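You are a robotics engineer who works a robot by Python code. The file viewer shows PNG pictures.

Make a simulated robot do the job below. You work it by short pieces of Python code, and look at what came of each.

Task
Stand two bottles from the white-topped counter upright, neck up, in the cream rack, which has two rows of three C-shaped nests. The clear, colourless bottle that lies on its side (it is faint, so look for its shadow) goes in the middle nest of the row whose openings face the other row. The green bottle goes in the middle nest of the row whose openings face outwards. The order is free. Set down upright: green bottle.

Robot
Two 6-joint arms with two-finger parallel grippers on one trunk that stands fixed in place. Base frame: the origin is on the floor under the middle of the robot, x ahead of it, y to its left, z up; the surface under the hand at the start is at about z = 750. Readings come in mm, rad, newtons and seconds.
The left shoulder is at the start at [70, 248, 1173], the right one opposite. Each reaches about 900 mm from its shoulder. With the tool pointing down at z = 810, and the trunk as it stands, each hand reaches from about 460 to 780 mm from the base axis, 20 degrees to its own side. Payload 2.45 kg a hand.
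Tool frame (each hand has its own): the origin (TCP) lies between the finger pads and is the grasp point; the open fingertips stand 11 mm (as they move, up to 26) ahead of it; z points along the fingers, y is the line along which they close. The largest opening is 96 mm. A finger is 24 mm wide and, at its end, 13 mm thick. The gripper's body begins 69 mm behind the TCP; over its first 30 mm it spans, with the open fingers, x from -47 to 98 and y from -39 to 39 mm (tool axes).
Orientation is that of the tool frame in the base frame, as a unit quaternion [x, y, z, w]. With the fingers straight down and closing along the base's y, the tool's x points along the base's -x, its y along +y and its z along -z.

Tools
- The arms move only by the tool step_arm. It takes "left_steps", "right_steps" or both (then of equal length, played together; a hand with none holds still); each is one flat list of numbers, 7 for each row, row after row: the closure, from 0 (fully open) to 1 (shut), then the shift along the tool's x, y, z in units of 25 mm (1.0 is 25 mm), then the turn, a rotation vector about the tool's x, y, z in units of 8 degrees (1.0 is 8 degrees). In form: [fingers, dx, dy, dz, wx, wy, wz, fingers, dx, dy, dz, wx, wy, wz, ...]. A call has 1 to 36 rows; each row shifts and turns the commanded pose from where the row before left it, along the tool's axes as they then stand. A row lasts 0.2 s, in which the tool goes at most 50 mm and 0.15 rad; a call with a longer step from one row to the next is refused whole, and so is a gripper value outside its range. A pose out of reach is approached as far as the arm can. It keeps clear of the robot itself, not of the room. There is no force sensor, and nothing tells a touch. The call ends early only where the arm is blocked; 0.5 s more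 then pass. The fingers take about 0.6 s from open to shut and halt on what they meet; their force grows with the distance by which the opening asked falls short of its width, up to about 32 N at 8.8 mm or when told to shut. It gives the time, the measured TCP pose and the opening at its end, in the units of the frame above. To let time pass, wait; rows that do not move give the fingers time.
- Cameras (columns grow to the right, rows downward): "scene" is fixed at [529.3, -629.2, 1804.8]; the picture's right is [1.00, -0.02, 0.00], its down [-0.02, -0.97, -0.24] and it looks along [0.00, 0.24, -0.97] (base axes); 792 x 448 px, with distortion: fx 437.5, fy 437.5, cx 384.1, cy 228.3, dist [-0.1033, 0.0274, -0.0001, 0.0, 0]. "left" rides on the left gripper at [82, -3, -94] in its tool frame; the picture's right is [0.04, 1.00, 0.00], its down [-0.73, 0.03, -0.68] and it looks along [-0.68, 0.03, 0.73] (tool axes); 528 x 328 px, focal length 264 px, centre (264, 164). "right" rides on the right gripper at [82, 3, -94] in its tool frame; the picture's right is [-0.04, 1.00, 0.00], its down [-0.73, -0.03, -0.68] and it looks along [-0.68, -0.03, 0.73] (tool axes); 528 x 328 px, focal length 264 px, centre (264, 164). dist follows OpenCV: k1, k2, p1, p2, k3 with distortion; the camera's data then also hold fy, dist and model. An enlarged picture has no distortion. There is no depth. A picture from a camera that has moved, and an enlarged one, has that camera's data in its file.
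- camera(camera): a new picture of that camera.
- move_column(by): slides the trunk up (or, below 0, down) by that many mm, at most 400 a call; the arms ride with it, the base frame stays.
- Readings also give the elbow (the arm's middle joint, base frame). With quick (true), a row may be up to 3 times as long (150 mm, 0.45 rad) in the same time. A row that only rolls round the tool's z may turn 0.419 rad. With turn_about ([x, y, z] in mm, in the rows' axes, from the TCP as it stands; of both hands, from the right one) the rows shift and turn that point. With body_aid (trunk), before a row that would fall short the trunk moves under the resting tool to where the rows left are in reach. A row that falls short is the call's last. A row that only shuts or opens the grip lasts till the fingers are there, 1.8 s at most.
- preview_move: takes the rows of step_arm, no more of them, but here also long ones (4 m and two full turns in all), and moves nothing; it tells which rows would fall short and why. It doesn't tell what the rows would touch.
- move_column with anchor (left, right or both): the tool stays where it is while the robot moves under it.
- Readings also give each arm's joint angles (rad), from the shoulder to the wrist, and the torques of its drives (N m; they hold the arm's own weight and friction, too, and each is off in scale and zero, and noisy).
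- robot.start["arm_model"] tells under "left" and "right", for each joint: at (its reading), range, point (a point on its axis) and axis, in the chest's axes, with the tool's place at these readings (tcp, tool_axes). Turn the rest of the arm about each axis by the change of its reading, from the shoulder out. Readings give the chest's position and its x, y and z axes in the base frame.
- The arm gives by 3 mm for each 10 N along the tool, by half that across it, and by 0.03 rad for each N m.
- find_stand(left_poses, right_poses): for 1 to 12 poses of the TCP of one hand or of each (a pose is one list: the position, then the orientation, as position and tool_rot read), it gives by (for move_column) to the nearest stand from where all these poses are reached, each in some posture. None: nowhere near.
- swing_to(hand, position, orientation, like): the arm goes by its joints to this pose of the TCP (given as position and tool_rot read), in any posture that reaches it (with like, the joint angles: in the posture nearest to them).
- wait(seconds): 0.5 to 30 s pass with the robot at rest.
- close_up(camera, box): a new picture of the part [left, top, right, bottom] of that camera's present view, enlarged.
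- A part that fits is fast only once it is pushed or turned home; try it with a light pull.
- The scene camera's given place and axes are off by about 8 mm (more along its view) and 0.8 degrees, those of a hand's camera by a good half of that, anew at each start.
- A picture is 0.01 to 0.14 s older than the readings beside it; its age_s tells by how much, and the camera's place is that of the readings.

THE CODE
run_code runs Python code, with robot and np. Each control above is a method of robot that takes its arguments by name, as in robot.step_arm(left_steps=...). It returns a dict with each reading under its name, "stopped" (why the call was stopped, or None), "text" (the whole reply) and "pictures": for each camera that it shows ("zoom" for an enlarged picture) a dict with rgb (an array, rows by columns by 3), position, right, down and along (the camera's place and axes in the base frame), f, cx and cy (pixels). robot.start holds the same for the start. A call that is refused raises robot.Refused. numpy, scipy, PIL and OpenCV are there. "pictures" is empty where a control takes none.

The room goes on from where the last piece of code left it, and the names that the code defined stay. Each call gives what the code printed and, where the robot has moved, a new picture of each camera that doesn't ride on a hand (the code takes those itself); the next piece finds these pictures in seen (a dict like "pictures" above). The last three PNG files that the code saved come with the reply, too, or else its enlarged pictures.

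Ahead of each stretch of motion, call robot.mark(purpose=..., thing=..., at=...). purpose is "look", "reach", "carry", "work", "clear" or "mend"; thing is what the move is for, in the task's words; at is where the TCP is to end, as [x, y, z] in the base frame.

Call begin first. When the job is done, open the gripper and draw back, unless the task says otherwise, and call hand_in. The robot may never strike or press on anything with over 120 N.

Request:
begin()

```text
The code runs in /workdir/runs/start0.
time_s: 0.0
left_position: [678.9, 246.8, 1043.0]
left_tool_rot: [0.001, 1.0, 0.0, 0.0]
left_width: 95.8
left_joint angles: [2.22, 0.0, 0.0, 1.154, 0.002, -1.061, -0.002]
left_joint torques: [24.25, -0.61, -0.51, -7.19, 0.42, 0.17, -0.32]
left_elbow: [388.6, 249.7, 1376.2]
right_position: [368.6, -377.7, 1045.0]
right_tool_rot: [0.0, 1.0, 0.001, -0.002]
right_width: 95.9
right_joint angles: [2.971, 0.791, 0.0, 2.339, -1.073, -0.923, 0.668]
right_joint torques: [9.61, -12.44, -1.32, -4.12, -0.09, 0.01, 0.1]
right_elbow: [144.6, -513.5, 1431.6]
trunk travel left (down, up): [-658.0, 182.0]
chest position: [4.0, -1.0, 1172.9]
chest axes: [[1.0, 0.0002, -0.0036], [-0.0002, 1.0, 0.001], [0.0036, -0.001, 1.0]]
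at 0 s; pictures: scene
```

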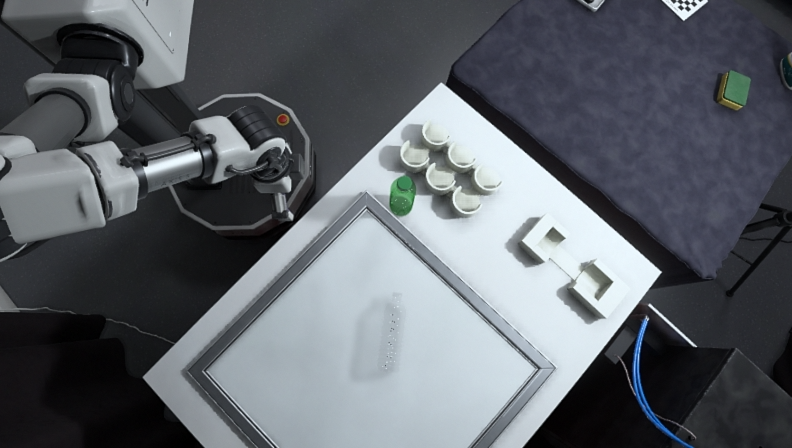

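```python
print(robot.start.keys())
import json
print(robot.start['arm_model'])
p=robot.start['pictures']['scene']
print({k:v for k,v in p.items() if k!='rgb'})
from PIL import Image
def save(pic,name): Image.fromarray(pic['rgb']).save(name)
r=robot.close_up(camera='scene',box=[375,105,525,230]); z1=r['pictures']['zoom']; save(z1,'z1.png'); print({k:v for k,v in z1.items() if k!='rgb'}, z1['rgb'].shape)
r=robot.close_up(camera='scene',box=[320,275,450,395]); z2=r['pictures']['zoom']; save(z2,'z2.png'); print({k:v for k,v in z2.items() if k!='rgb'}, z2['rgb'].shape)
r=robot.camera(camera='right'); rp=r['pictures']['right']; save(rp,'r0.png'); print({k:v for k,v in rp.items() if k!='rgb'})
```

```text
dict_keys(['stopped', 'text', 'time_s', 'left_position', 'left_tool_rot', 'left_width', 'left_joint angles', 'left_joint torques', 'left_elbow', 'right_position', 'right_tool_rot', 'right_width', 'right_joint angles', 'right_joint torques', 'right_elbow', 'trunk travel left (down, up)', 'chest position', 'chest axes', 'pictures', 'arm_model'])
{'left': {'at': [2.21988, 0.00035, 0.0, 1.15436, 0.00192, -1.06203, -0.00244], 'range': [[-1.15192, 2.96706], [-0.40143, 2.56563], [0.0, 0.0], [0.03491, 2.51327], [-2.86234, 2.86234], [-2.00713, 2.00713], [-3.00197, 3.00197]], 'point': [[65.8, 177.1, 0.3], [65.8, 249.4, 0.2], [155.3, 249.6, 68.7], [383.1, 249.8, 203.9], [485.3, 249.8, 183.1], [670.9, 249.7, 81.4], [671.3, 249.6, 26.4]], 'axis': [[0.0, -1.0, 0.001], [-0.6074, 0.0008, 0.7944], [0.0, 0.0, 0.0], [-0.0003, 1.0, -0.0013], [-0.8768, 0.0003, 0.4808], [0.0012, -1.0, 0.0029], [-0.0072, 0.0029, 1.0]], 'slides': [False, False, False, False, False, False, False], 'tcp': [672.4, 249.1, -125.2], 'tool_axes': [[-1.0, 0.0013, -0.0072], [0.0013, 1.0, -0.0029], [0.0072, -0.0029, -1.0]]},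 'right': {'at': [2.9709, 0.79063, 0.0, 2.33839, -1.07408, -0.92258, 0.66776], 'range': [[-1.15192, 2.96706], [-0.40143, 2.56563], [0.0, 0.0], [0.03491, 2.51327], [-2.86234, 2.86234], [-2.00713, 2.00713], [-3.00197, 3.00197]], 'point': [[65.8, -174.7, 0.7], [65.8, -247.0, 0.7], [79.0, -327.1, 79.0], [140.3, -513.9, 256.5], [226.7, -480.6, 208.5], [359.6, -376.3, 81.1], [359.9, -376.4, 26.1]], 'axis': [[0.0, -1.0, 0.001], [0.9861, -0.0002, -0.1663], [0.0, 0.0, 0.0], [0.1182, 0.7041, 0.7002], [0.6283, 0.493, -0.6018], [0.6197, -0.7848, 0.0041], [0.0045, -0.0016, -1.0]], 'slides': [False, False, False, False, False, False, False], 'tcp': [360.6, -376.6, -125.5], 'tool_axes': [[-1.0, -0.0006, -0.0045], [-0.0006, 1.0, -0.0016], [0.0045, -0.0016, -1.0]]}}
{'position': array([ 529.3, -629.2, 1804.8]), 'right': array([ 0.9998, -0.0192,  0.    ]), 'down': array([-0.0186, -0.9712, -0.2375]), 'along': array([ 0.0046,  0.2374, -0.9714]), 'f': 437.5, 'cx': 384.1, 'cy': 228.3, 'fy': 437.5, 'dist': array([-1.033e-01,  2.740e-02, -1.000e-04,  0.000e+00,  0.000e+00]), 'model': 'radial', 'age_s': 0.069}
{'position': array([ 529.3, -629.2, 1804.8]), 'right': array([ 0.9998, -0.0192,  0.    ]), 'down': array([-0.0186, -0.9712, -0.2375]), 'along': array([ 0.0046,  0.2374, -0.9714]), 'f': 1535.6, 'cx': 160.1, 'cy': 440.9, 'age_s': 0.069} (447, 792, 3)
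{'position': array([ 529.3, -629.2, 1804.8]), 'right': array([ 0.9998, -0.0192,  0.    ]), 'down': array([-0.0186, -0.9712, -0.2375]), 'along': array([ 0.0046,  0.2374, -0.9714]), 'f': 1592.5, 'cx': 392.6, 'cy': -170.3, 'age_s': 0.069} (447, 792, 3)
{'position': array([ 286.2, -375.3, 1137.6]), 'right': array([ 0.0404,  0.9992, -0.0011]), 'down': array([ 0.7355, -0.029 ,  0.6769]), 'along': array([ 0.6763, -0.0281, -0.7361]), 'f': 264.4, 'cx': 264.0, 'cy': 164.0, 'age_s': 0.038}
at 0 s; pictures: z1.png, z2.png, r0.png
```

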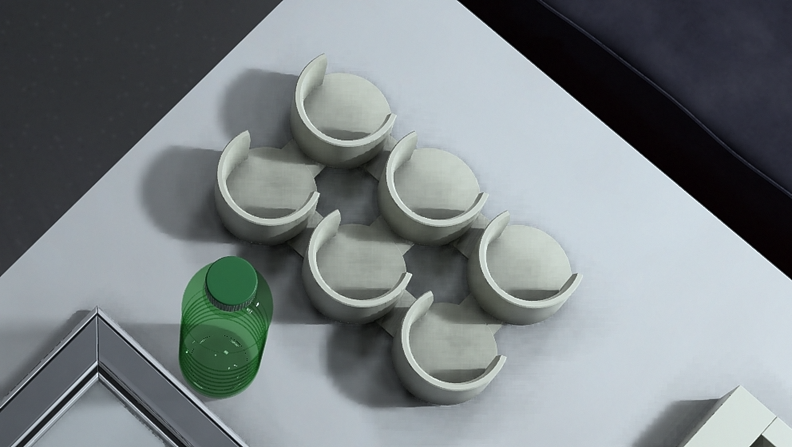

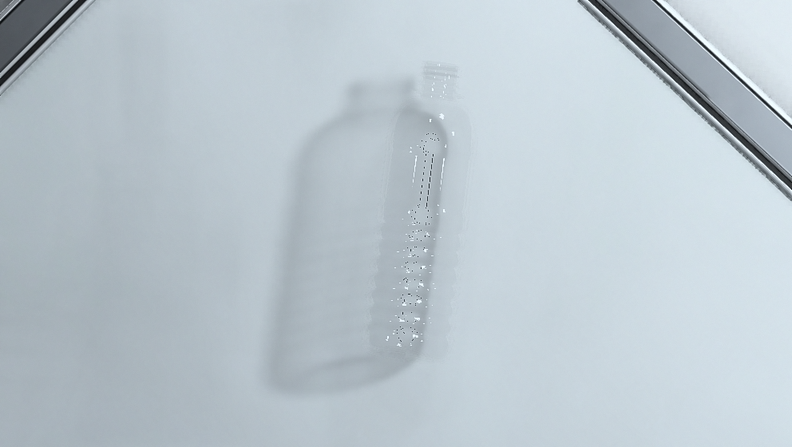

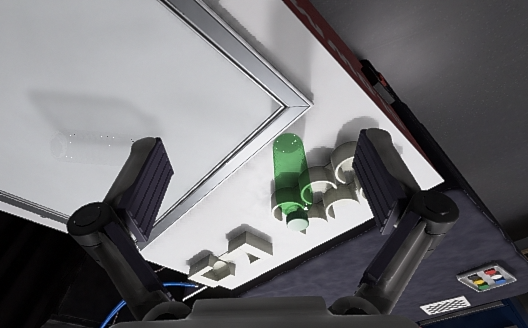

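```python
def zoom(cam,box,name=None):
    r=robot.close_up(camera=cam,box=box); z=r['pictures']['zoom']
    if name: save(z,name)
    print(name,{k:(np.round(v,4).tolist() if hasattr(v,'tolist') else v) for k,v in z.items() if k!='rgb'}, z['rgb'].shape)
    return z
rz1=zoom('right',[255,115,395,240],'rz1.png')
rz2=zoom('right',[15,75,175,185],'rz2.png')
r=robot.camera(camera='left'); lp=r['pictures']['left']; save(lp,'l0.png'); print({k:v for k,v in lp.items() if k!='rgb'})
```

```text
rz1.png {'position': [286.2, -375.3, 1137.6], 'right': [0.0404, 0.9992, -0.0011], 'down': [0.7355, -0.029, 0.6769], 'along': [0.6763, -0.0281, -0.7361], 'f': 693.9, 'cx': 103.9, 'cy': 128.6, 'age_s': 0.038} (328, 528, 3)
rz2.png {'position': [286.2, -375.3, 1137.6], 'right': [0.0404, 0.9992, -0.0011], 'down': [0.7355, -0.029, 0.6769], 'along': [0.6763, -0.0281, -0.7361], 'f': 788.5, 'cx': 767.9, 'cy': 265.4, 'age_s': 0.038} (328, 528, 3)
{'position': array([ 596.8,  244. , 1137.7]), 'right': array([-0.041 ,  0.9991, -0.0021]), 'down': array([0.7335, 0.0315, 0.679 ]), 'along': array([ 0.6784,  0.0262, -0.7342]), 'f': 264.4, 'cx': 264.0, 'cy': 164.0, 'age_s': 0.028}
at 0 s; pictures: rz1.png, rz2.png, l0.png
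```

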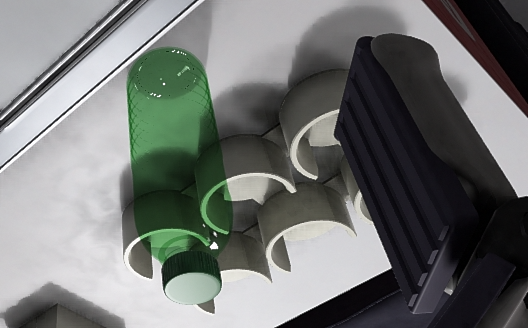

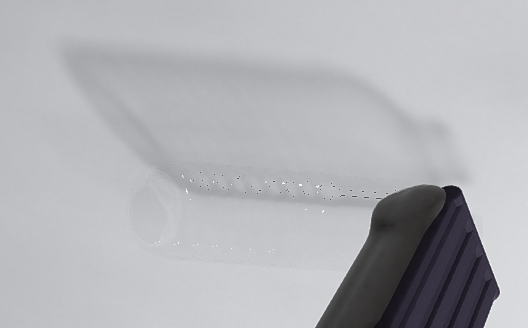

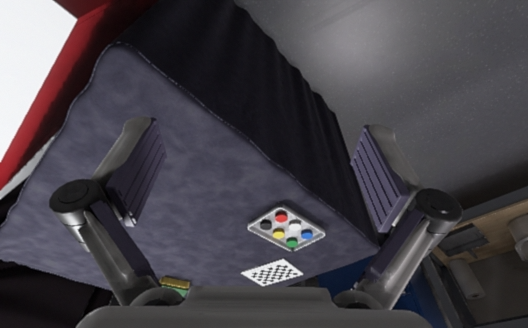

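```python
import cv2
def ray(p,u,v):
    if 'dist' in p:
        K=np.array([[p['f'],0,p['cx']],[0,p.get('fy',p['f']),p['cy']],[0,0,1]])
        x,y=cv2.undistortPoints(np.array([[[u,v]]],float),K,np.array(p['dist']))[0,0]
    else:
        x=(u-p['cx'])/p['f']; y=(v-p['cy'])/p['f']
    d=np.array(p['along'])+x*np.array(p['right'])+y*np.array(p['down'])
    return np.array(p['position'],float), d/np.linalg.norm(d)
def onz(p,u,v,z):
    o,d=ray(p,u,v); return o+d*(z-o[2])/d[2]
def tri(*obs):
    A=np.zeros((3,3)); b=np.zeros(3); rs=[ray(*o) for o in obs]
    for o,d in rs:
        M=np.eye(3)-np.outer(d,d); A+=M; b+=M@o
    X=np.linalg.solve(A,b)
    return np.round(X,1),[round(float(np.linalg.norm(np.cross(X-o,d))),1) for o,d in rs]
def proj(p,X):
    X=np.atleast_2d(X)-np.array(p['position']); z=X@np.array(p['along'])
    x=X@np.array(p['right'])/z; y=X@np.array(p['down'])/z
    if 'dist' in p:
        r2=x*x+y*y; k=1+p['dist'][0]*r2+p['dist'][1]*r2*r2; x=x*k;y=y*k
    return np.stack([p['cx']+p['f']*x,p['cy']+p['f']*y],1)
sp=robot.start['pictures']['scene']
print('cap',tri((z1,231,280),(rz1,192,284)))
print('frame corner',tri((z1,98,308),(rp,313,104)))
print('frame inner',tri((z1,98,375),(rp,283,107)))
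print('counter corner',tri((sp,443,82),(rp,444,180)))
print('tip near-mid right',tri((z1,409,274),(rz1,219,231)))
print('tip near-mid left',tri((z1,337,210),(rz1,294,190)))
za=zoom('scene',[385,115,465,185],'za.png')
zb=zoom('scene',[420,140,510,220],'zb.png')
rz3=zoom('right',[280,150,365,232],'rz3.png')
```

```text
cap (array([ 575.6, -333.2,  942.6]), [11.5, 11.5])
frame corner (array([ 490.2, -300. ,  795.3]), [12.6, 12.6])
frame inner (array([ 489.4, -347. ,  801.6]), [10.1, 10.1])
counter corner (array([707.8,  14. , 750.3]), [21.3, 21.3])
tip near-mid right (array([ 703.5, -289.6,  810. ]), [17.0, 17.0])
tip near-mid left (array([ 658.1, -240.8,  809.9]), [15.8, 15.8])
za.png {'position': [529.3, -629.2, 1804.8], 'right': [0.9998, -0.0192, 0.0], 'down': [-0.0186, -0.9712, -0.2375], 'along': [0.0046, 0.2374, -0.9714], 'f': 2749.2, 'cx': 136.3, 'cy': 719.2, 'age_s': 0.069} (447, 792, 3)
zb.png {'position': [529.3, -629.2, 1804.8], 'right': [0.9998, -0.0192, 0.0], 'down': [-0.0186, -0.9712, -0.2375], 'along': [0.0046, 0.2374, -0.9714], 'f': 2410.2, 'cx': -54.2, 'cy': 492.6, 'age_s': 0.069} (447, 792, 3)
rz3.png {'position': [286.2, -375.3, 1137.6], 'right': [0.0404, 0.9992, -0.0011], 'down': [0.7355, -0.029, 0.6769], 'along': [0.6763, -0.0281, -0.7361], 'f': 1057.8, 'cx': 30.0, 'cy': 56.0, 'age_s': 0.038} (328, 528, 3)
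at 0 s; pictures: za.png, zb.png, rz3.png
```

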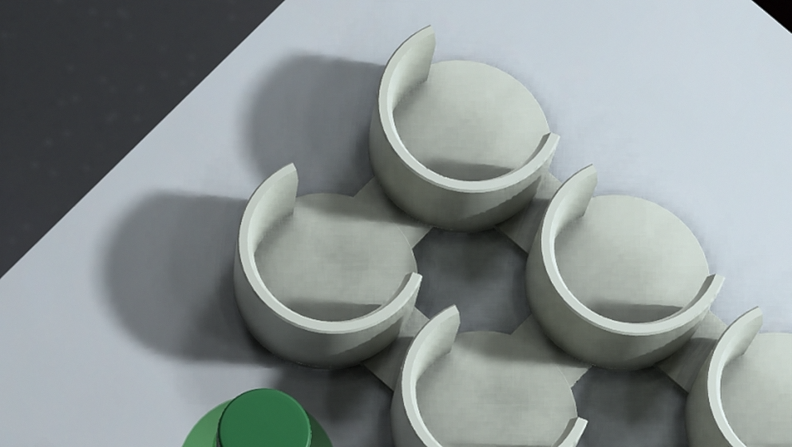

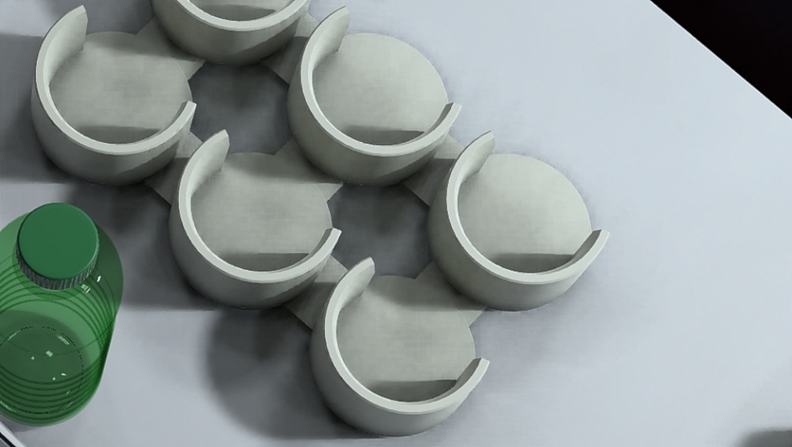

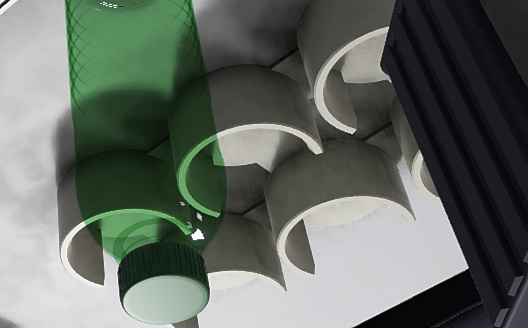

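```python
from PIL import ImageDraw
def show(p,name,box=None,s=2,pts=None,curves=None,grid=50,stretch=None):
    im=p['rgb']
    if box is None: box=[0,0,im.shape[1],im.shape[0]]
    l,t,r_,b=box
    c=im[t:b,l:r_].astype(np.float32)
    if stretch is not None:
        lo,hi=np.percentile(c,stretch[0],axis=(0,1)),np.percentile(c,stretch[1],axis=(0,1)); c=(c-lo)/(hi-lo)*255
    c=np.clip(c,0,255).astype(np.uint8)
    I=Image.fromarray(c).resize((int((r_-l)*s),int((b-t)*s)),Image.BICUBIC); D=ImageDraw.Draw(I)
    T=lambda u,v:((u+.5-l)*s-.5,(v+.5-t)*s-.5)
    if grid:
        for u in range((l//grid+1)*grid,r_,grid):
            x,_=T(u,0); D.line([x,0,x,8],fill=(255,255,0)); D.text((x+2,8),str(u),fill=(255,255,0))
        for v in range((t//grid+1)*grid,b,grid):
            _,y=T(0,v); D.line([0,y,8,y],fill=(255,255,0)); D.text((10,y-5),str(v),fill=(255,255,0))
    for cv in curves or []:
        for u,v in cv:
            x,y=T(u,v); D.ellipse([x-.7,y-.7,x+.7,y+.7],fill=(255,0,0))
    for q in pts if pts is not None else []:
        x,y=T(q[0],q[1]); D.line([x-5,y,x+5,y],fill=(255,0,255)); D.line([x,y-5,x,y+5],fill=(255,0,255))
    I.save(name)
sg=zoom('scene',[200,95,330,235]); show(sg,'a.png',s=1.5)
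sf=zoom('scene',[500,200,640,330]); show(sf,'b.png',s=1.5)
rf=zoom('right',[175,215,285,295]); show(rf,'c.png',s=2)
```

```text
None {'position': [529.3, -629.2, 1804.8], 'right': [0.9998, -0.0192, 0.0], 'down': [-0.0186, -0.9712, -0.2375], 'along': [0.0046, 0.2374, -0.9714], 'f': 1359.8, 'cx': 774.2, 'cy': 425.8, 'age_s': 0.069} (447, 792, 3)
None {'position': [529.3, -629.2, 1804.8], 'right': [0.9998, -0.0192, 0.0], 'down': [-0.0186, -0.9712, -0.2375], 'along': [0.0046, 0.2374, -0.9714], 'f': 1446.8, 'cx': -237.6, 'cy': 96.7, 'age_s': 0.069} (447, 792, 3)
None {'position': [286.2, -375.3, 1137.6], 'right': [0.0404, 0.9992, -0.0011], 'down': [0.7355, -0.029, 0.6769], 'along': [0.6763, -0.0281, -0.7361], 'f': 1084.2, 'cx': 403.4, 'cy': -209.1, 'age_s': 0.038} (328, 528, 3)
at 0 s; pictures: a.png, b.png, c.png
```

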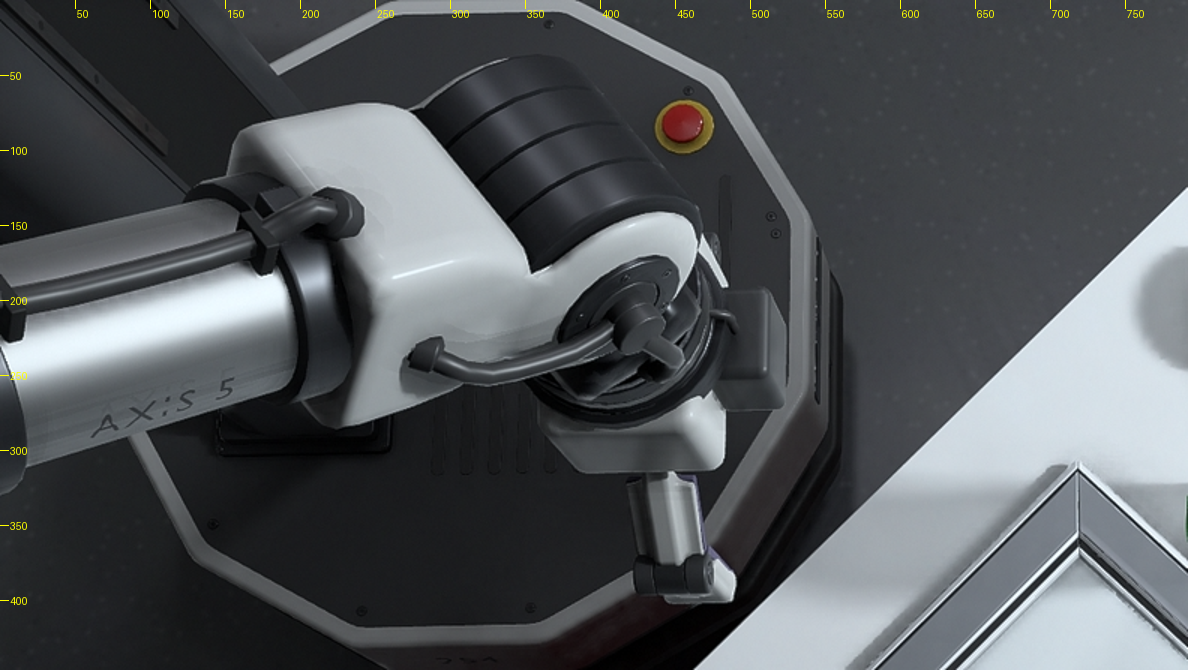

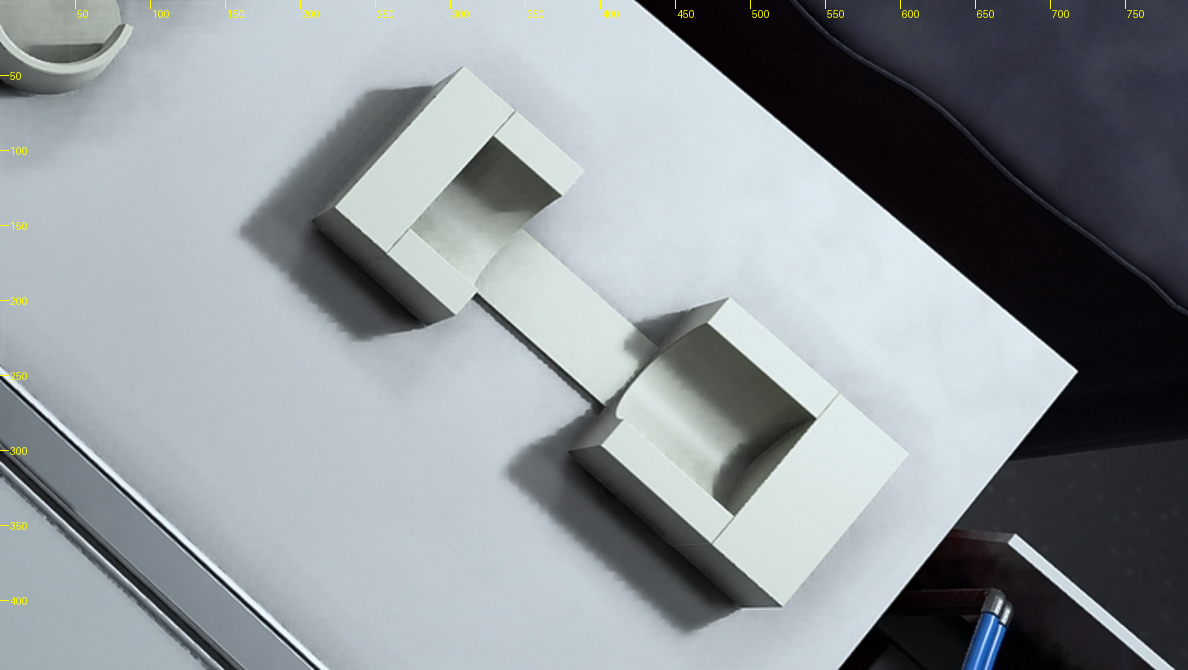

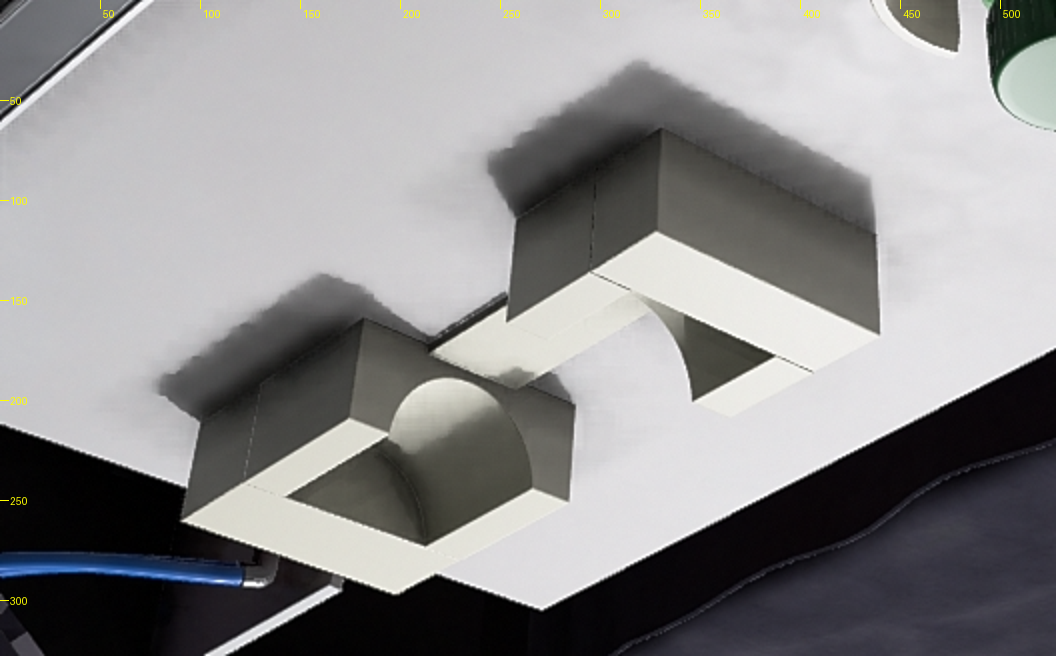

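```python
s3=zoom('scene',[340,175,410,235]); show(s3,'a.png',s=1.5)
r4=zoom('right',[270,85,330,125]); show(r4,'b.png',s=2)
r5=zoom('right',[335,115,455,200]); show(r5,'c.png',s=2)
```

```text
None {'position': [529.3, -629.2, 1804.8], 'right': [0.9998, -0.0192, 0.0], 'down': [-0.0186, -0.9712, -0.2375], 'along': [0.0046, 0.2374, -0.9714], 'f': 3252.4, 'cx': 463.8, 'cy': 396.9, 'age_s': 0.069} (447, 792, 3)
None {'position': [286.2, -375.3, 1137.6], 'right': [0.0404, 0.9992, -0.0011], 'down': [0.7355, -0.029, 0.6769], 'along': [0.6763, -0.0281, -0.7361], 'f': 2168.4, 'cx': -31.2, 'cy': 647.8, 'age_s': 0.038} (328, 528, 3)
None {'position': [286.2, -375.3, 1137.6], 'right': [0.0404, 0.9992, -0.0011], 'down': [0.7355, -0.029, 0.6769], 'along': [0.6763, -0.0281, -0.7361], 'f': 1020.4, 'cx': -241.5, 'cy': 189.1, 'age_s': 0.038} (328, 528, 3)
at 0 s; pictures: a.png, b.png, c.png
```

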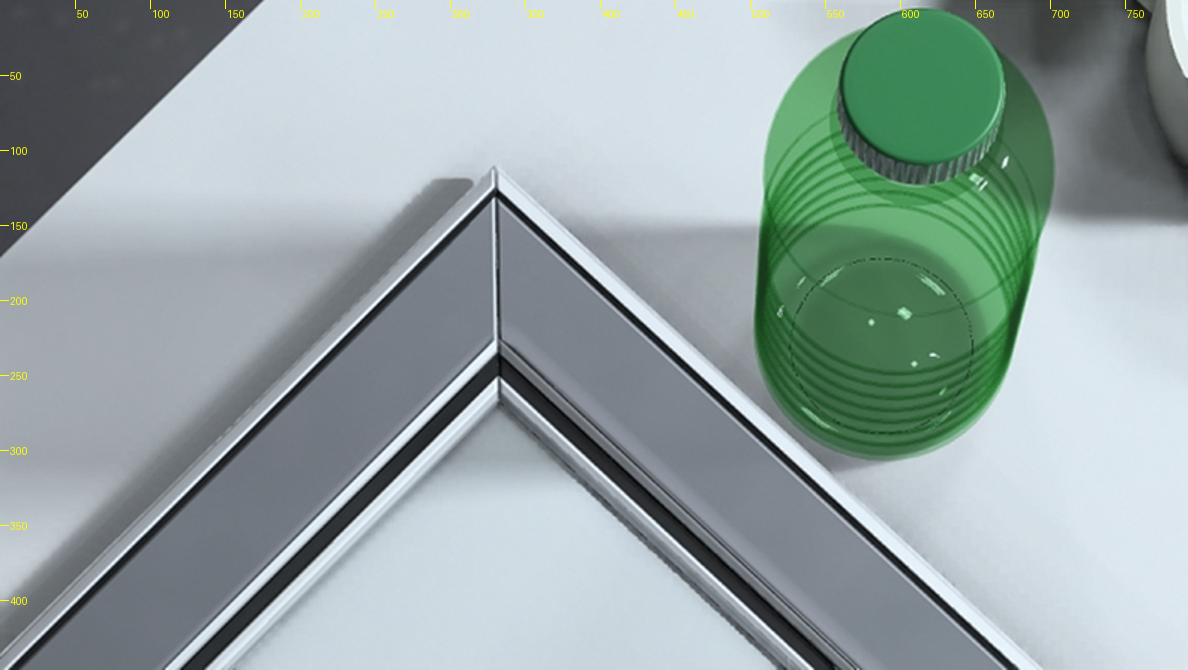

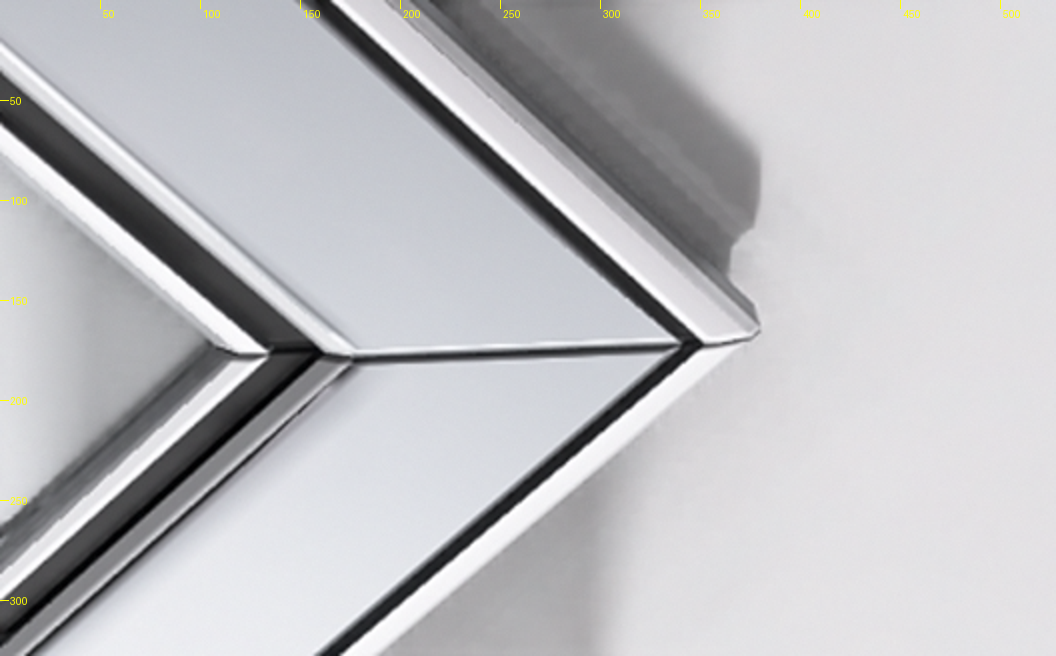

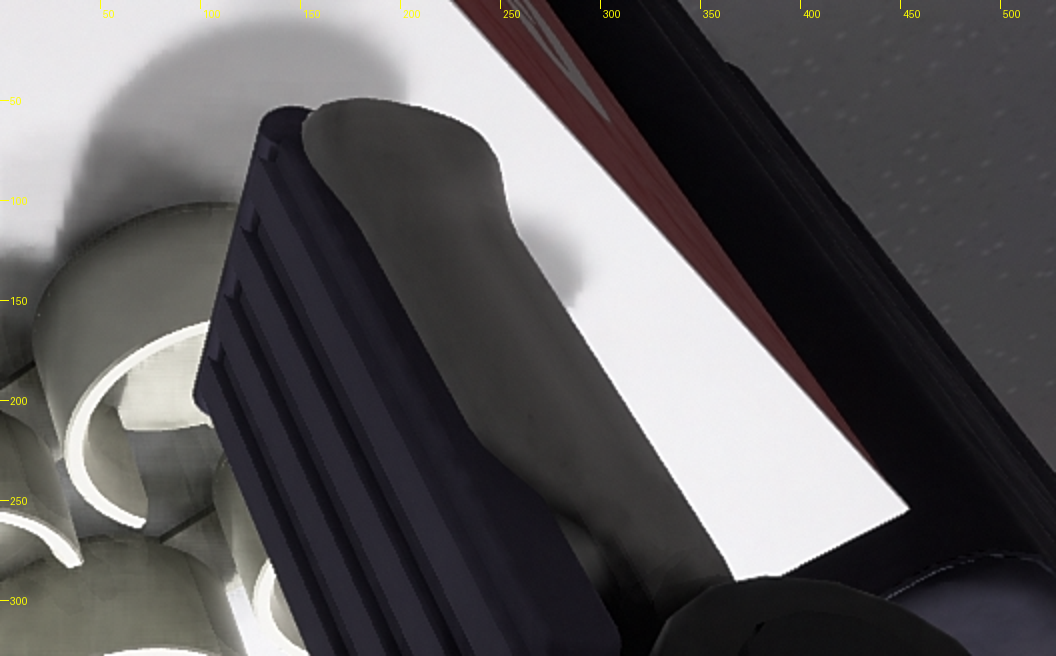

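```python
s4=zoom('scene',[410,60,480,120]); show(s4,'a.png',s=1)
s5=zoom('scene',[345,285,435,380]); show(s5,'b.png',s=2,box=[200,0,600,447],stretch=(1,99.5))
show(rz2,'c.png',s=2,box=[100,120,528,300],stretch=(35,99))
```

```text
None {'position': [529.3, -629.2, 1804.8], 'right': [0.9998, -0.0192, 0.0], 'down': [-0.0186, -0.9712, -0.2375], 'along': [0.0046, 0.2374, -0.9714], 'f': 3120.3, 'cx': -46.0, 'cy': 1224.4, 'age_s': 0.069} (447, 792, 3)
None {'position': [529.3, -629.2, 1804.8], 'right': [0.9998, -0.0192, 0.0], 'down': [-0.0186, -0.9712, -0.2375], 'along': [0.0046, 0.2374, -0.9714], 'f': 2016.7, 'cx': 368.2, 'cy': -261.8, 'age_s': 0.069} (447, 792, 3)
at 0 s; pictures: a.png, b.png, c.png
```

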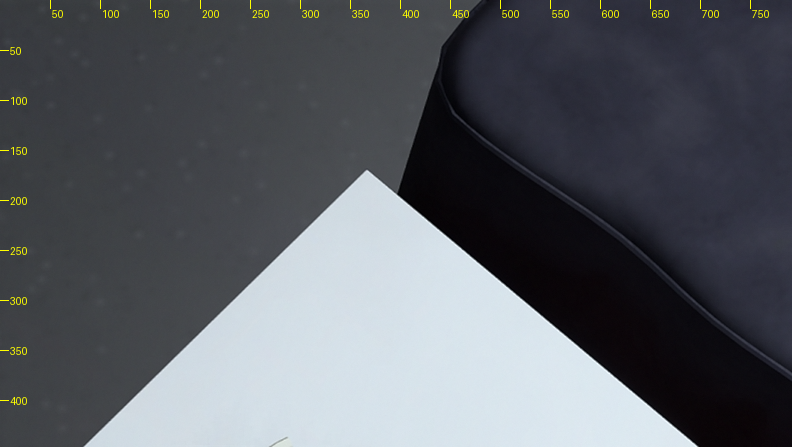

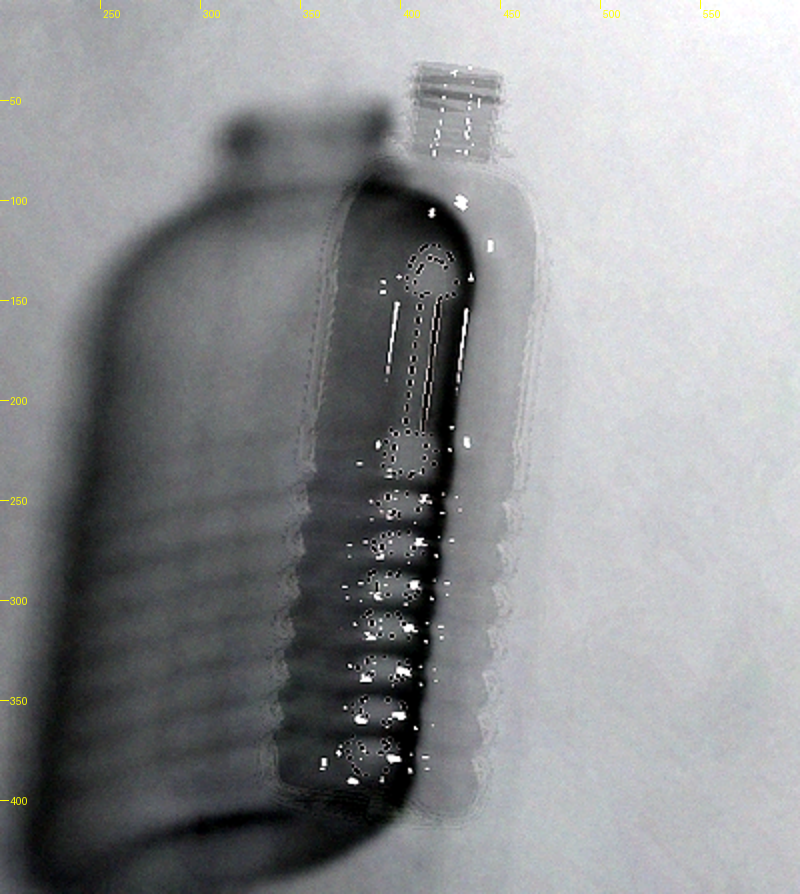

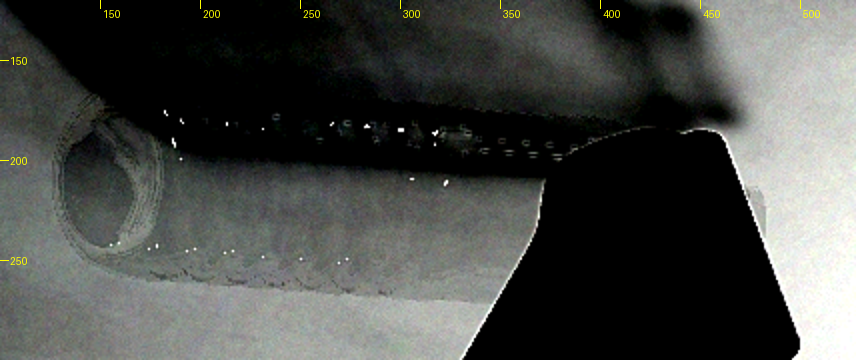

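```python
from scipy.spatial.transform import Rotation as R
from scipy.optimize import least_squares
def U(x,y,s): return ((x+.5)/s-.5,(y+.5)/s-.5)
for p_ in (sp,z1,z2,za,zb,sg,sf,s3,s4,s5): p_['cam']='scene'; p_['view']=None
for p_ in (rp,rz1,rz2,rz3,rf,r4,r5): p_['cam']='right'; p_['view']=0
OBS=[]
def add(n,p,uv,s=1,sig=1.0): OBS.append((n,p,U(uv[0],uv[1],s),sig))
for n,a,b in [('A1',(463,67),(880,334)),('A2',(584,171),(731,416)),('A3',(455,316),(507,321)),('A4',(335,207),(658,231)),('A4b',(313,219),(661,128)),('A3b',(427,324),(516,217)),
 ('B1',(729,297),(569,501)),('B2',(909,454),(397,594)),('B3',(781,606),(181,521)),('B4',(602,445),(353,418)),('B4b',(569,452),(364,319)),('B3b',(741,608),(201,421)),('C2',(1077,371),(542,610))]:
    add(n,sf,a,1.5); add(n,rf,b,2)
add('C1',s4,(367,170)); add('C1',r5,(909,508),2)
add('F1',s3,(496,197),1.5,2); add('F1',r4,(680,345),2,2)
add('F2',s3,(498,340),1.5,2); add('F2',r4,(355,355),2,2)
add('F3',s3,(500,403),1.5,3); add('F3',r4,(218,347),2,3)
add('cap',s3,(922,86),1.5,2); add('cap',rz3,(166,299),1,2)
add('gb',s3,(881,346),1.5,3); add('gb',rz1,(163,73),1,3)
SAMEZ=[['C1','C2','A4b','A3b','B4b','B3b'],['A1','A2','A3','A4'],['B1','B2','B3','B4']]
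VERT=[('A4','A4b'),('A3','A3b'),('B4','B4b'),('B3','B3b')]
CAL={'scene':np.zeros(6),'right':np.zeros(6),'views':{}}
def corr(p,cal=None):
    cal=cal or CAL
    M=np.stack([p['right'],p['down'],p['along']],1).astype(float)
    u,_,vt=np.linalg.svd(M); M=u@vt
    d=cal[p['cam']].copy()
    if p['view'] in cal['views']: d=d+cal['views'][p['view']]
    q=dict(p); q['position']=np.array(p['position'])+M@d[:3]; M2=M@R.from_rotvec(d[3:]).as_matrix()
    q['right'],q['down'],q['along']=M2.T
    return q
def BA(extra=None,verbose=True):
    global PTS,CAL,COV
    names=sorted({o[0] for o in OBS if sum(1 for k in OBS if k[0]==o[0])>1}); obs=[o for o in OBS if o[0] in names]
    views=sorted({o[1]['view'] for o in obs if o[1]['view'] is not None})
    X0=[tri(*[(corr(o[1]),)+o[2] for o in obs if o[0]==n])[0] for n in names]
    nv=len(views)
    def unpack(x):
        cal={'scene':x[:6]*[1,1,1,1e-3,1e-3,1e-3],'right':x[6:12]*[1,1,1,1e-3,1e-3,1e-3],'views':{v:x[12+6*i:18+6*i]*[1,1,1,1e-3,1e-3,1e-3] for i,v in enumerate(views)}}
        P=dict(zip(names,x[12+6*nv:].reshape(-1,3))); return cal,P
    def res(x):
        cal,P=unpack(x); r=[]; cc={}
        for n,p,uv,sig in obs:
            if id(p) not in cc: cc[id(p)]=corr(p,cal)
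            r+=list((proj(cc[id(p)],P[n])[0]-uv)/sig)
        r+=list(x[:6]/[6,6,10,10,10,10]); r+=list(x[6:12]/[3,3,5,6,6,6])
        for i in range(nv): r+=list(x[12+6*i:18+6*i]/[.5,.5,.5,2,2,2])
        for g in SAMEZ:
            g=[n for n in g if n in P]; m=np.mean([P[n][2] for n in g]); r+=[(P[n][2]-m)/.3 for n in g]
        for a,b in VERT: r+=list((P[a]-P[b])[:2]/.3)
        if extra: r+=list(extra(cal,P))
        return np.array(r)
    x0=np.concatenate([np.zeros(12+6*nv),np.ravel(X0)])
    s=least_squares(res,x0,loss='soft_l1',f_scale=2)
    CAL,PTS=unpack(s.x); COV=np.linalg.inv(s.jac.T@s.jac); sd=np.sqrt(np.diag(COV))
    if verbose:
        print('scene',np.round(s.x[:6],1),np.round(sd[:6],1)); print('right',np.round(s.x[6:12],1),np.round(sd[6:12],1))
        for i,v in enumerate(views): print('view',v,np.round(s.x[12+6*i:18+6*i],1))
        rr=s.fun[:2*len(obs)].reshape(-1,2)
        for i,n in enumerate(names): print(n,np.round(PTS[n],1),np.round(sd[12+6*nv+3*i:15+6*nv+3*i],1),[round(float(np.linalg.norm(rr[j])),1) for j,o in enumerate(obs) if o[0]==n])
BA()
```

```text
scene [  6.8  -0.3   6.4 -21.    9.    4.3] [ 6.   4.5 10.1  4.6  6.   6.5]
right [-0.2 -0.7 -4.1  0.3 10.9  8.1] [2.8 3.  5.1 3.3 5.3 5. ]
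view 0 [-0.  -0.  -0.   0.   0.9  0.8]
A1 [ 947.7 -372.5  783. ] [11.3  5.4  7.8] [0.1, 0.2]
A2 [1000.5 -425.1  783. ] [12.1  5.7  7.8] [0.3, 0.3]
A3 [ 930.9 -493.3  783.1] [11.1  5.4  7.8] [0.5, 0.2]
A3b [ 930.9 -493.2  745.9] [11.1  5.4  8.3] [1.2, 0.8]
A4 [ 879.6 -439.8  783. ] [10.3  5.   7.8] [0.8, 0.2]
A4b [ 879.7 -439.8  746.1] [10.3  5.   8.3] [1.2, 0.8]
B1 [1061.9 -487.9  783.2] [13.2  6.1  7.9] [0.2, 0.3]
B2 [1136.5 -563.6  783.2] [14.5  6.8  7.9] [0.1, 0.2]
B3 [1066.8 -631.5  783.3] [13.4  6.9  7.9] [0.4, 0.6]
B3b [1066.8 -631.5  745.9] [13.4  6.9  8.3] [0.5, 0.6]
B4 [ 993.4 -555.7  783.1] [12.1  6.   7.9] [0.4, 1.3]
B4b [ 993.5 -555.8  746. ] [12.1  6.   8.3] [0.5, 0.5]
C1 [715.    6.5 746. ] [8.5 8.  8.3] [0.1, 0.3]
C2 [1246.9 -523.2  746. ] [16.5  7.3  8.3] [0.1, 0.1]
F1 [ 508.  -305.1  759.5] [5.6 3.9 8.1] [0.1, 0.1]
F2 [ 508.  -337.5  758.9] [5.6 3.7 8.1] [0.4, 0.3]
F3 [ 508.1 -351.   755.9] [5.7 3.7 8.3] [0.4, 0.2]
cap [ 592.6 -337.8  929.2] [6.  3.7 5.8] [0.1, 0.1]
gb [ 593.  -338.1  746.7] [6.6 4.2 9. ] [0.3, 0.7]
at 0 s; pictures: none, as the robot has not moved
```

```python
s6=zoom('scene',[415,135,485,200]); s6['cam']='scene'; s6['view']=None
show(s6,'a.png',box=[150,0,650,447],s=2.4)
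show(rz3,'b.png',box=[150,40,440,310],s=4,grid=25)
```

```text
None {'position': [529.3, -629.2, 1804.8], 'right': [0.9998, -0.0192, 0.0], 'down': [-0.0186, -0.9712, -0.2375], 'along': [0.0046, 0.2374, -0.9714], 'f': 2965.3, 'cx': -54.3, 'cy': 638.8, 'age_s': 0.069} (447, 792, 3)
at 0 s; pictures: a.png, b.png
```

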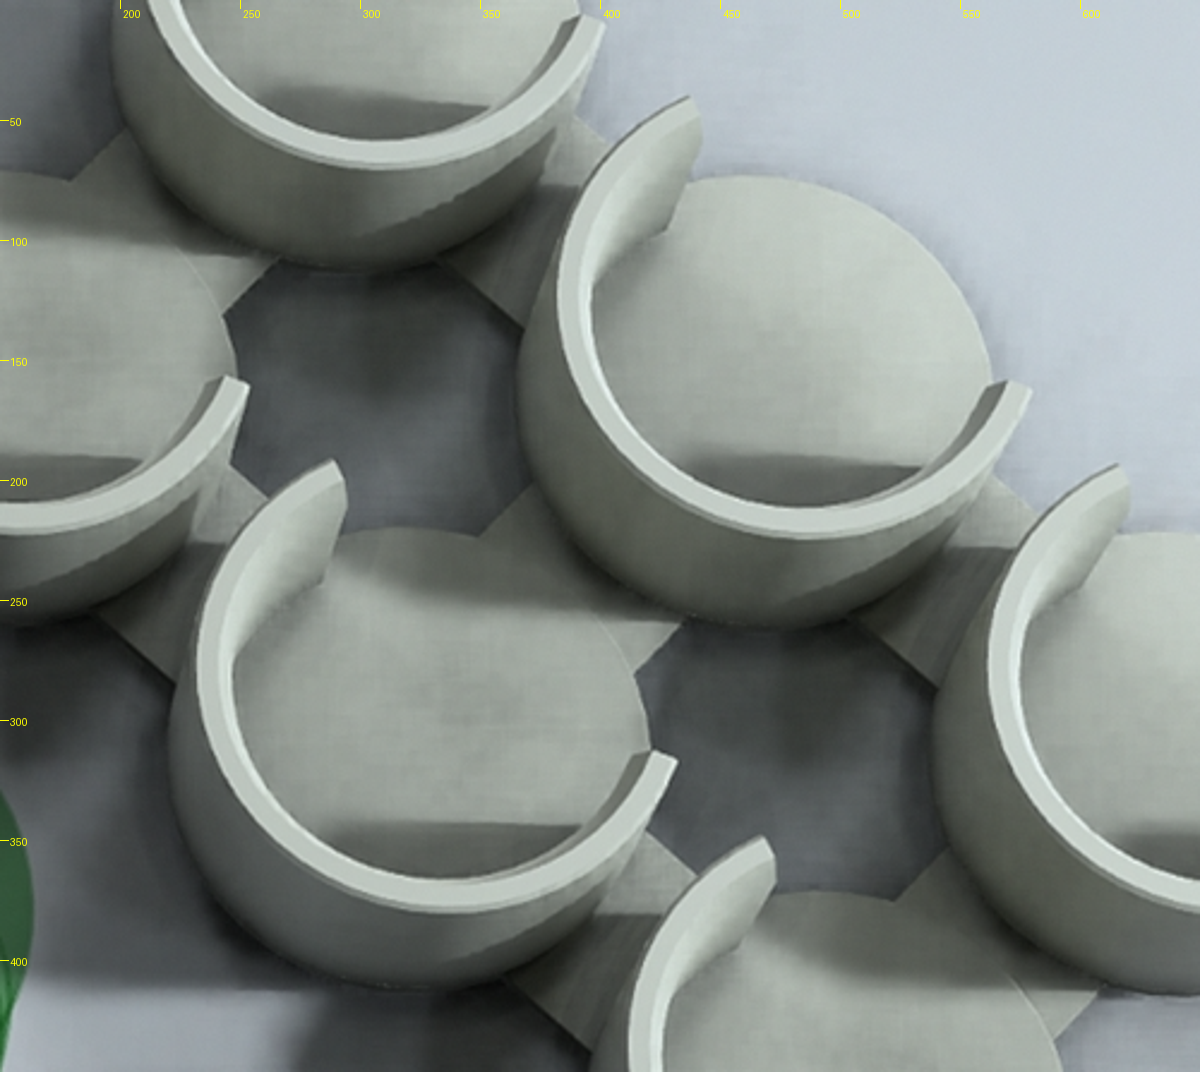

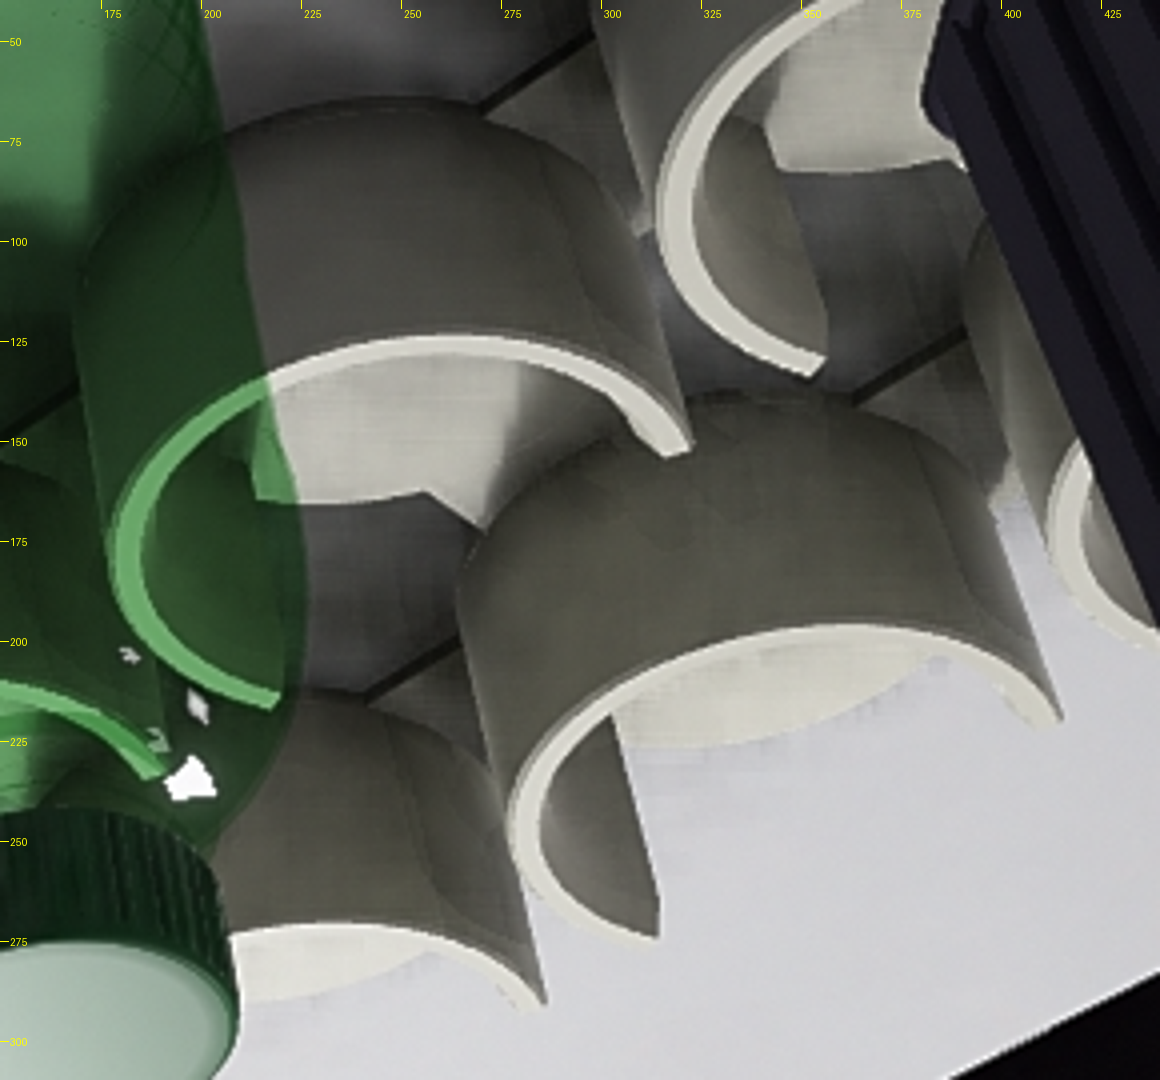

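```python
def addb(n,p,uv,s,off,sig=1.5):
    u,v=U(uv[0],uv[1],s); OBS.append((n,p,(u+off[0],v+off[1]),sig))
for n,a,b in [('NL',(332,460),(691,448)),('NR',(677,762),(273,708)),('FL',(689,97),(1062,718)),('FR',(1031,390),(658,938))]:
    addb(n,s6,a,2.4,(150,0)); addb(n,rz3,b,4,(150,40))
SAMEZ.append(['NL','NR','FL','FR'])
ex=lambda cal,P:[(P['C1'][2]-750)/5]
BA(ex,verbose=False)
for n in ['NL','NR','FL','FR','C1','cap','gb','F3']: print(n,np.round(PTS[n],1))
def circfit(P):
    P=np.array(P)[:,:2]; A=np.c_[2*P,np.ones(len(P))]; s=np.linalg.lstsq(A,(P**2).sum(1),rcond=None)[0]; r=np.sqrt(s[2]+s[0]**2+s[1]**2)
    return np.round(s[:2],1),round(r,1),np.round(np.linalg.norm(P-s[:2],axis=1)-r,1)
def pz(p,pts,s,off,z): 
    q=corr(p); return [onz(q,U(a,b,s)[0]+off[0],U(a,b,s)[1]+off[1],z) for a,b in pts]
zt=PTS['NL'][2]
near_o=[(332,460),(250,525),(198,660),(218,765),(270,842),(350,893),(450,911),(550,890),(630,832),(677,762)]
far_o=[(689,97),(605,162),(558,290),(577,392),(630,468),(710,520),(810,538),(905,518),(985,460),(1031,390)]
print(circfit(pz(s6,near_o,2.4,(150,0),zt))); print(circfit(pz(s6,far_o,2.4,(150,0),zt)))
print('floor far',circfit(pz(s6,[(690,183),(760,176),(850,193),(920,238),(970,305),(990,375)],2.4,(150,0),PTS['C1'][2]+4)))
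print('right near',circfit(pz(rz3,[(691,448),(620,378),(540,344),(450,335),(350,345),(250,382),(160,450),(114,555),(135,630),(200,683),(273,708)],4,(150,40),zt)))
def circ(c,r,z,n=90): 
    t=np.linspace(0,2*np.pi,n,endpoint=False); return np.c_[c[0]+r*np.cos(t),c[1]+r*np.sin(t),np.full(n,z)]
cN=circfit(pz(s6,near_o,2.4,(150,0),zt))[0]; cF=circfit(pz(s6,far_o,2.4,(150,0),zt))[0]
zc=PTS['C1'][2]
q=corr(s6)
show(s6,'a.png',box=[150,0,650,447],s=2.4,curves=[proj(q,circ(c,r,z)) for c in (cN,cF) for r,z in [(37,zt),(31,zt-5),(31,zc+4),(37,zc)]])
g=PTS['cap']; q=corr(s3)
show(s3,'b.png',box=[450,0,792,330],s=3,curves=[proj(q,circ(g,r,z)) for r,z in [(15.5,g[2]),(15.5,g[2]-15),(29,g[2]-45),(29,zc+5)]])
q=corr(rz1)
show(rz1,'c.png',box=[80,20,330,328],s=3,curves=[proj(q,circ(g,r,z)) for r,z in [(15.5,g[2]),(15.5,g[2]-15),(29,g[2]-45),(29,zc+5)]])
```

```text
NL [ 676.7 -240.6  790. ]
NR [ 725.5 -288.9  790. ]
FL [ 733.8 -183.2  790. ]
FR [ 782.2 -231.   789.9]
C1 [713.5   5.4 749. ]
cap [ 591.5 -337.8  931.1]
gb [ 592.  -337.9  749.4]
F3 [ 507.5 -350.8  758.4]
(array([ 691.3, -274.5]), np.float64(36.9), array([ 0.4, -0.2, -0.4, -0.1,  0.3,  0.3, -0. , -0.1, -0.3,  0.2]))
(array([ 748.3, -217.3]), np.float64(36.9), array([ 0.3, -0.1, -0.4, -0.1,  0.2,  0.3,  0.1, -0.1, -0.4,  0.1]))
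floor far (array([ 750. , -215.3]), np.float64(35.3), array([ 0.1, -0.2,  0.1,  0. ,  0. , -0. ]))
right near (array([ 692.1, -274.8]), np.float64(36.6), array([ 0.3, -0.3,  0. , -0.1,  0.2,  0. , -0.1, -0.1,  0.3,  0.1, -0.2]))
at 0 s; pictures: a.png, b.png, c.png
```

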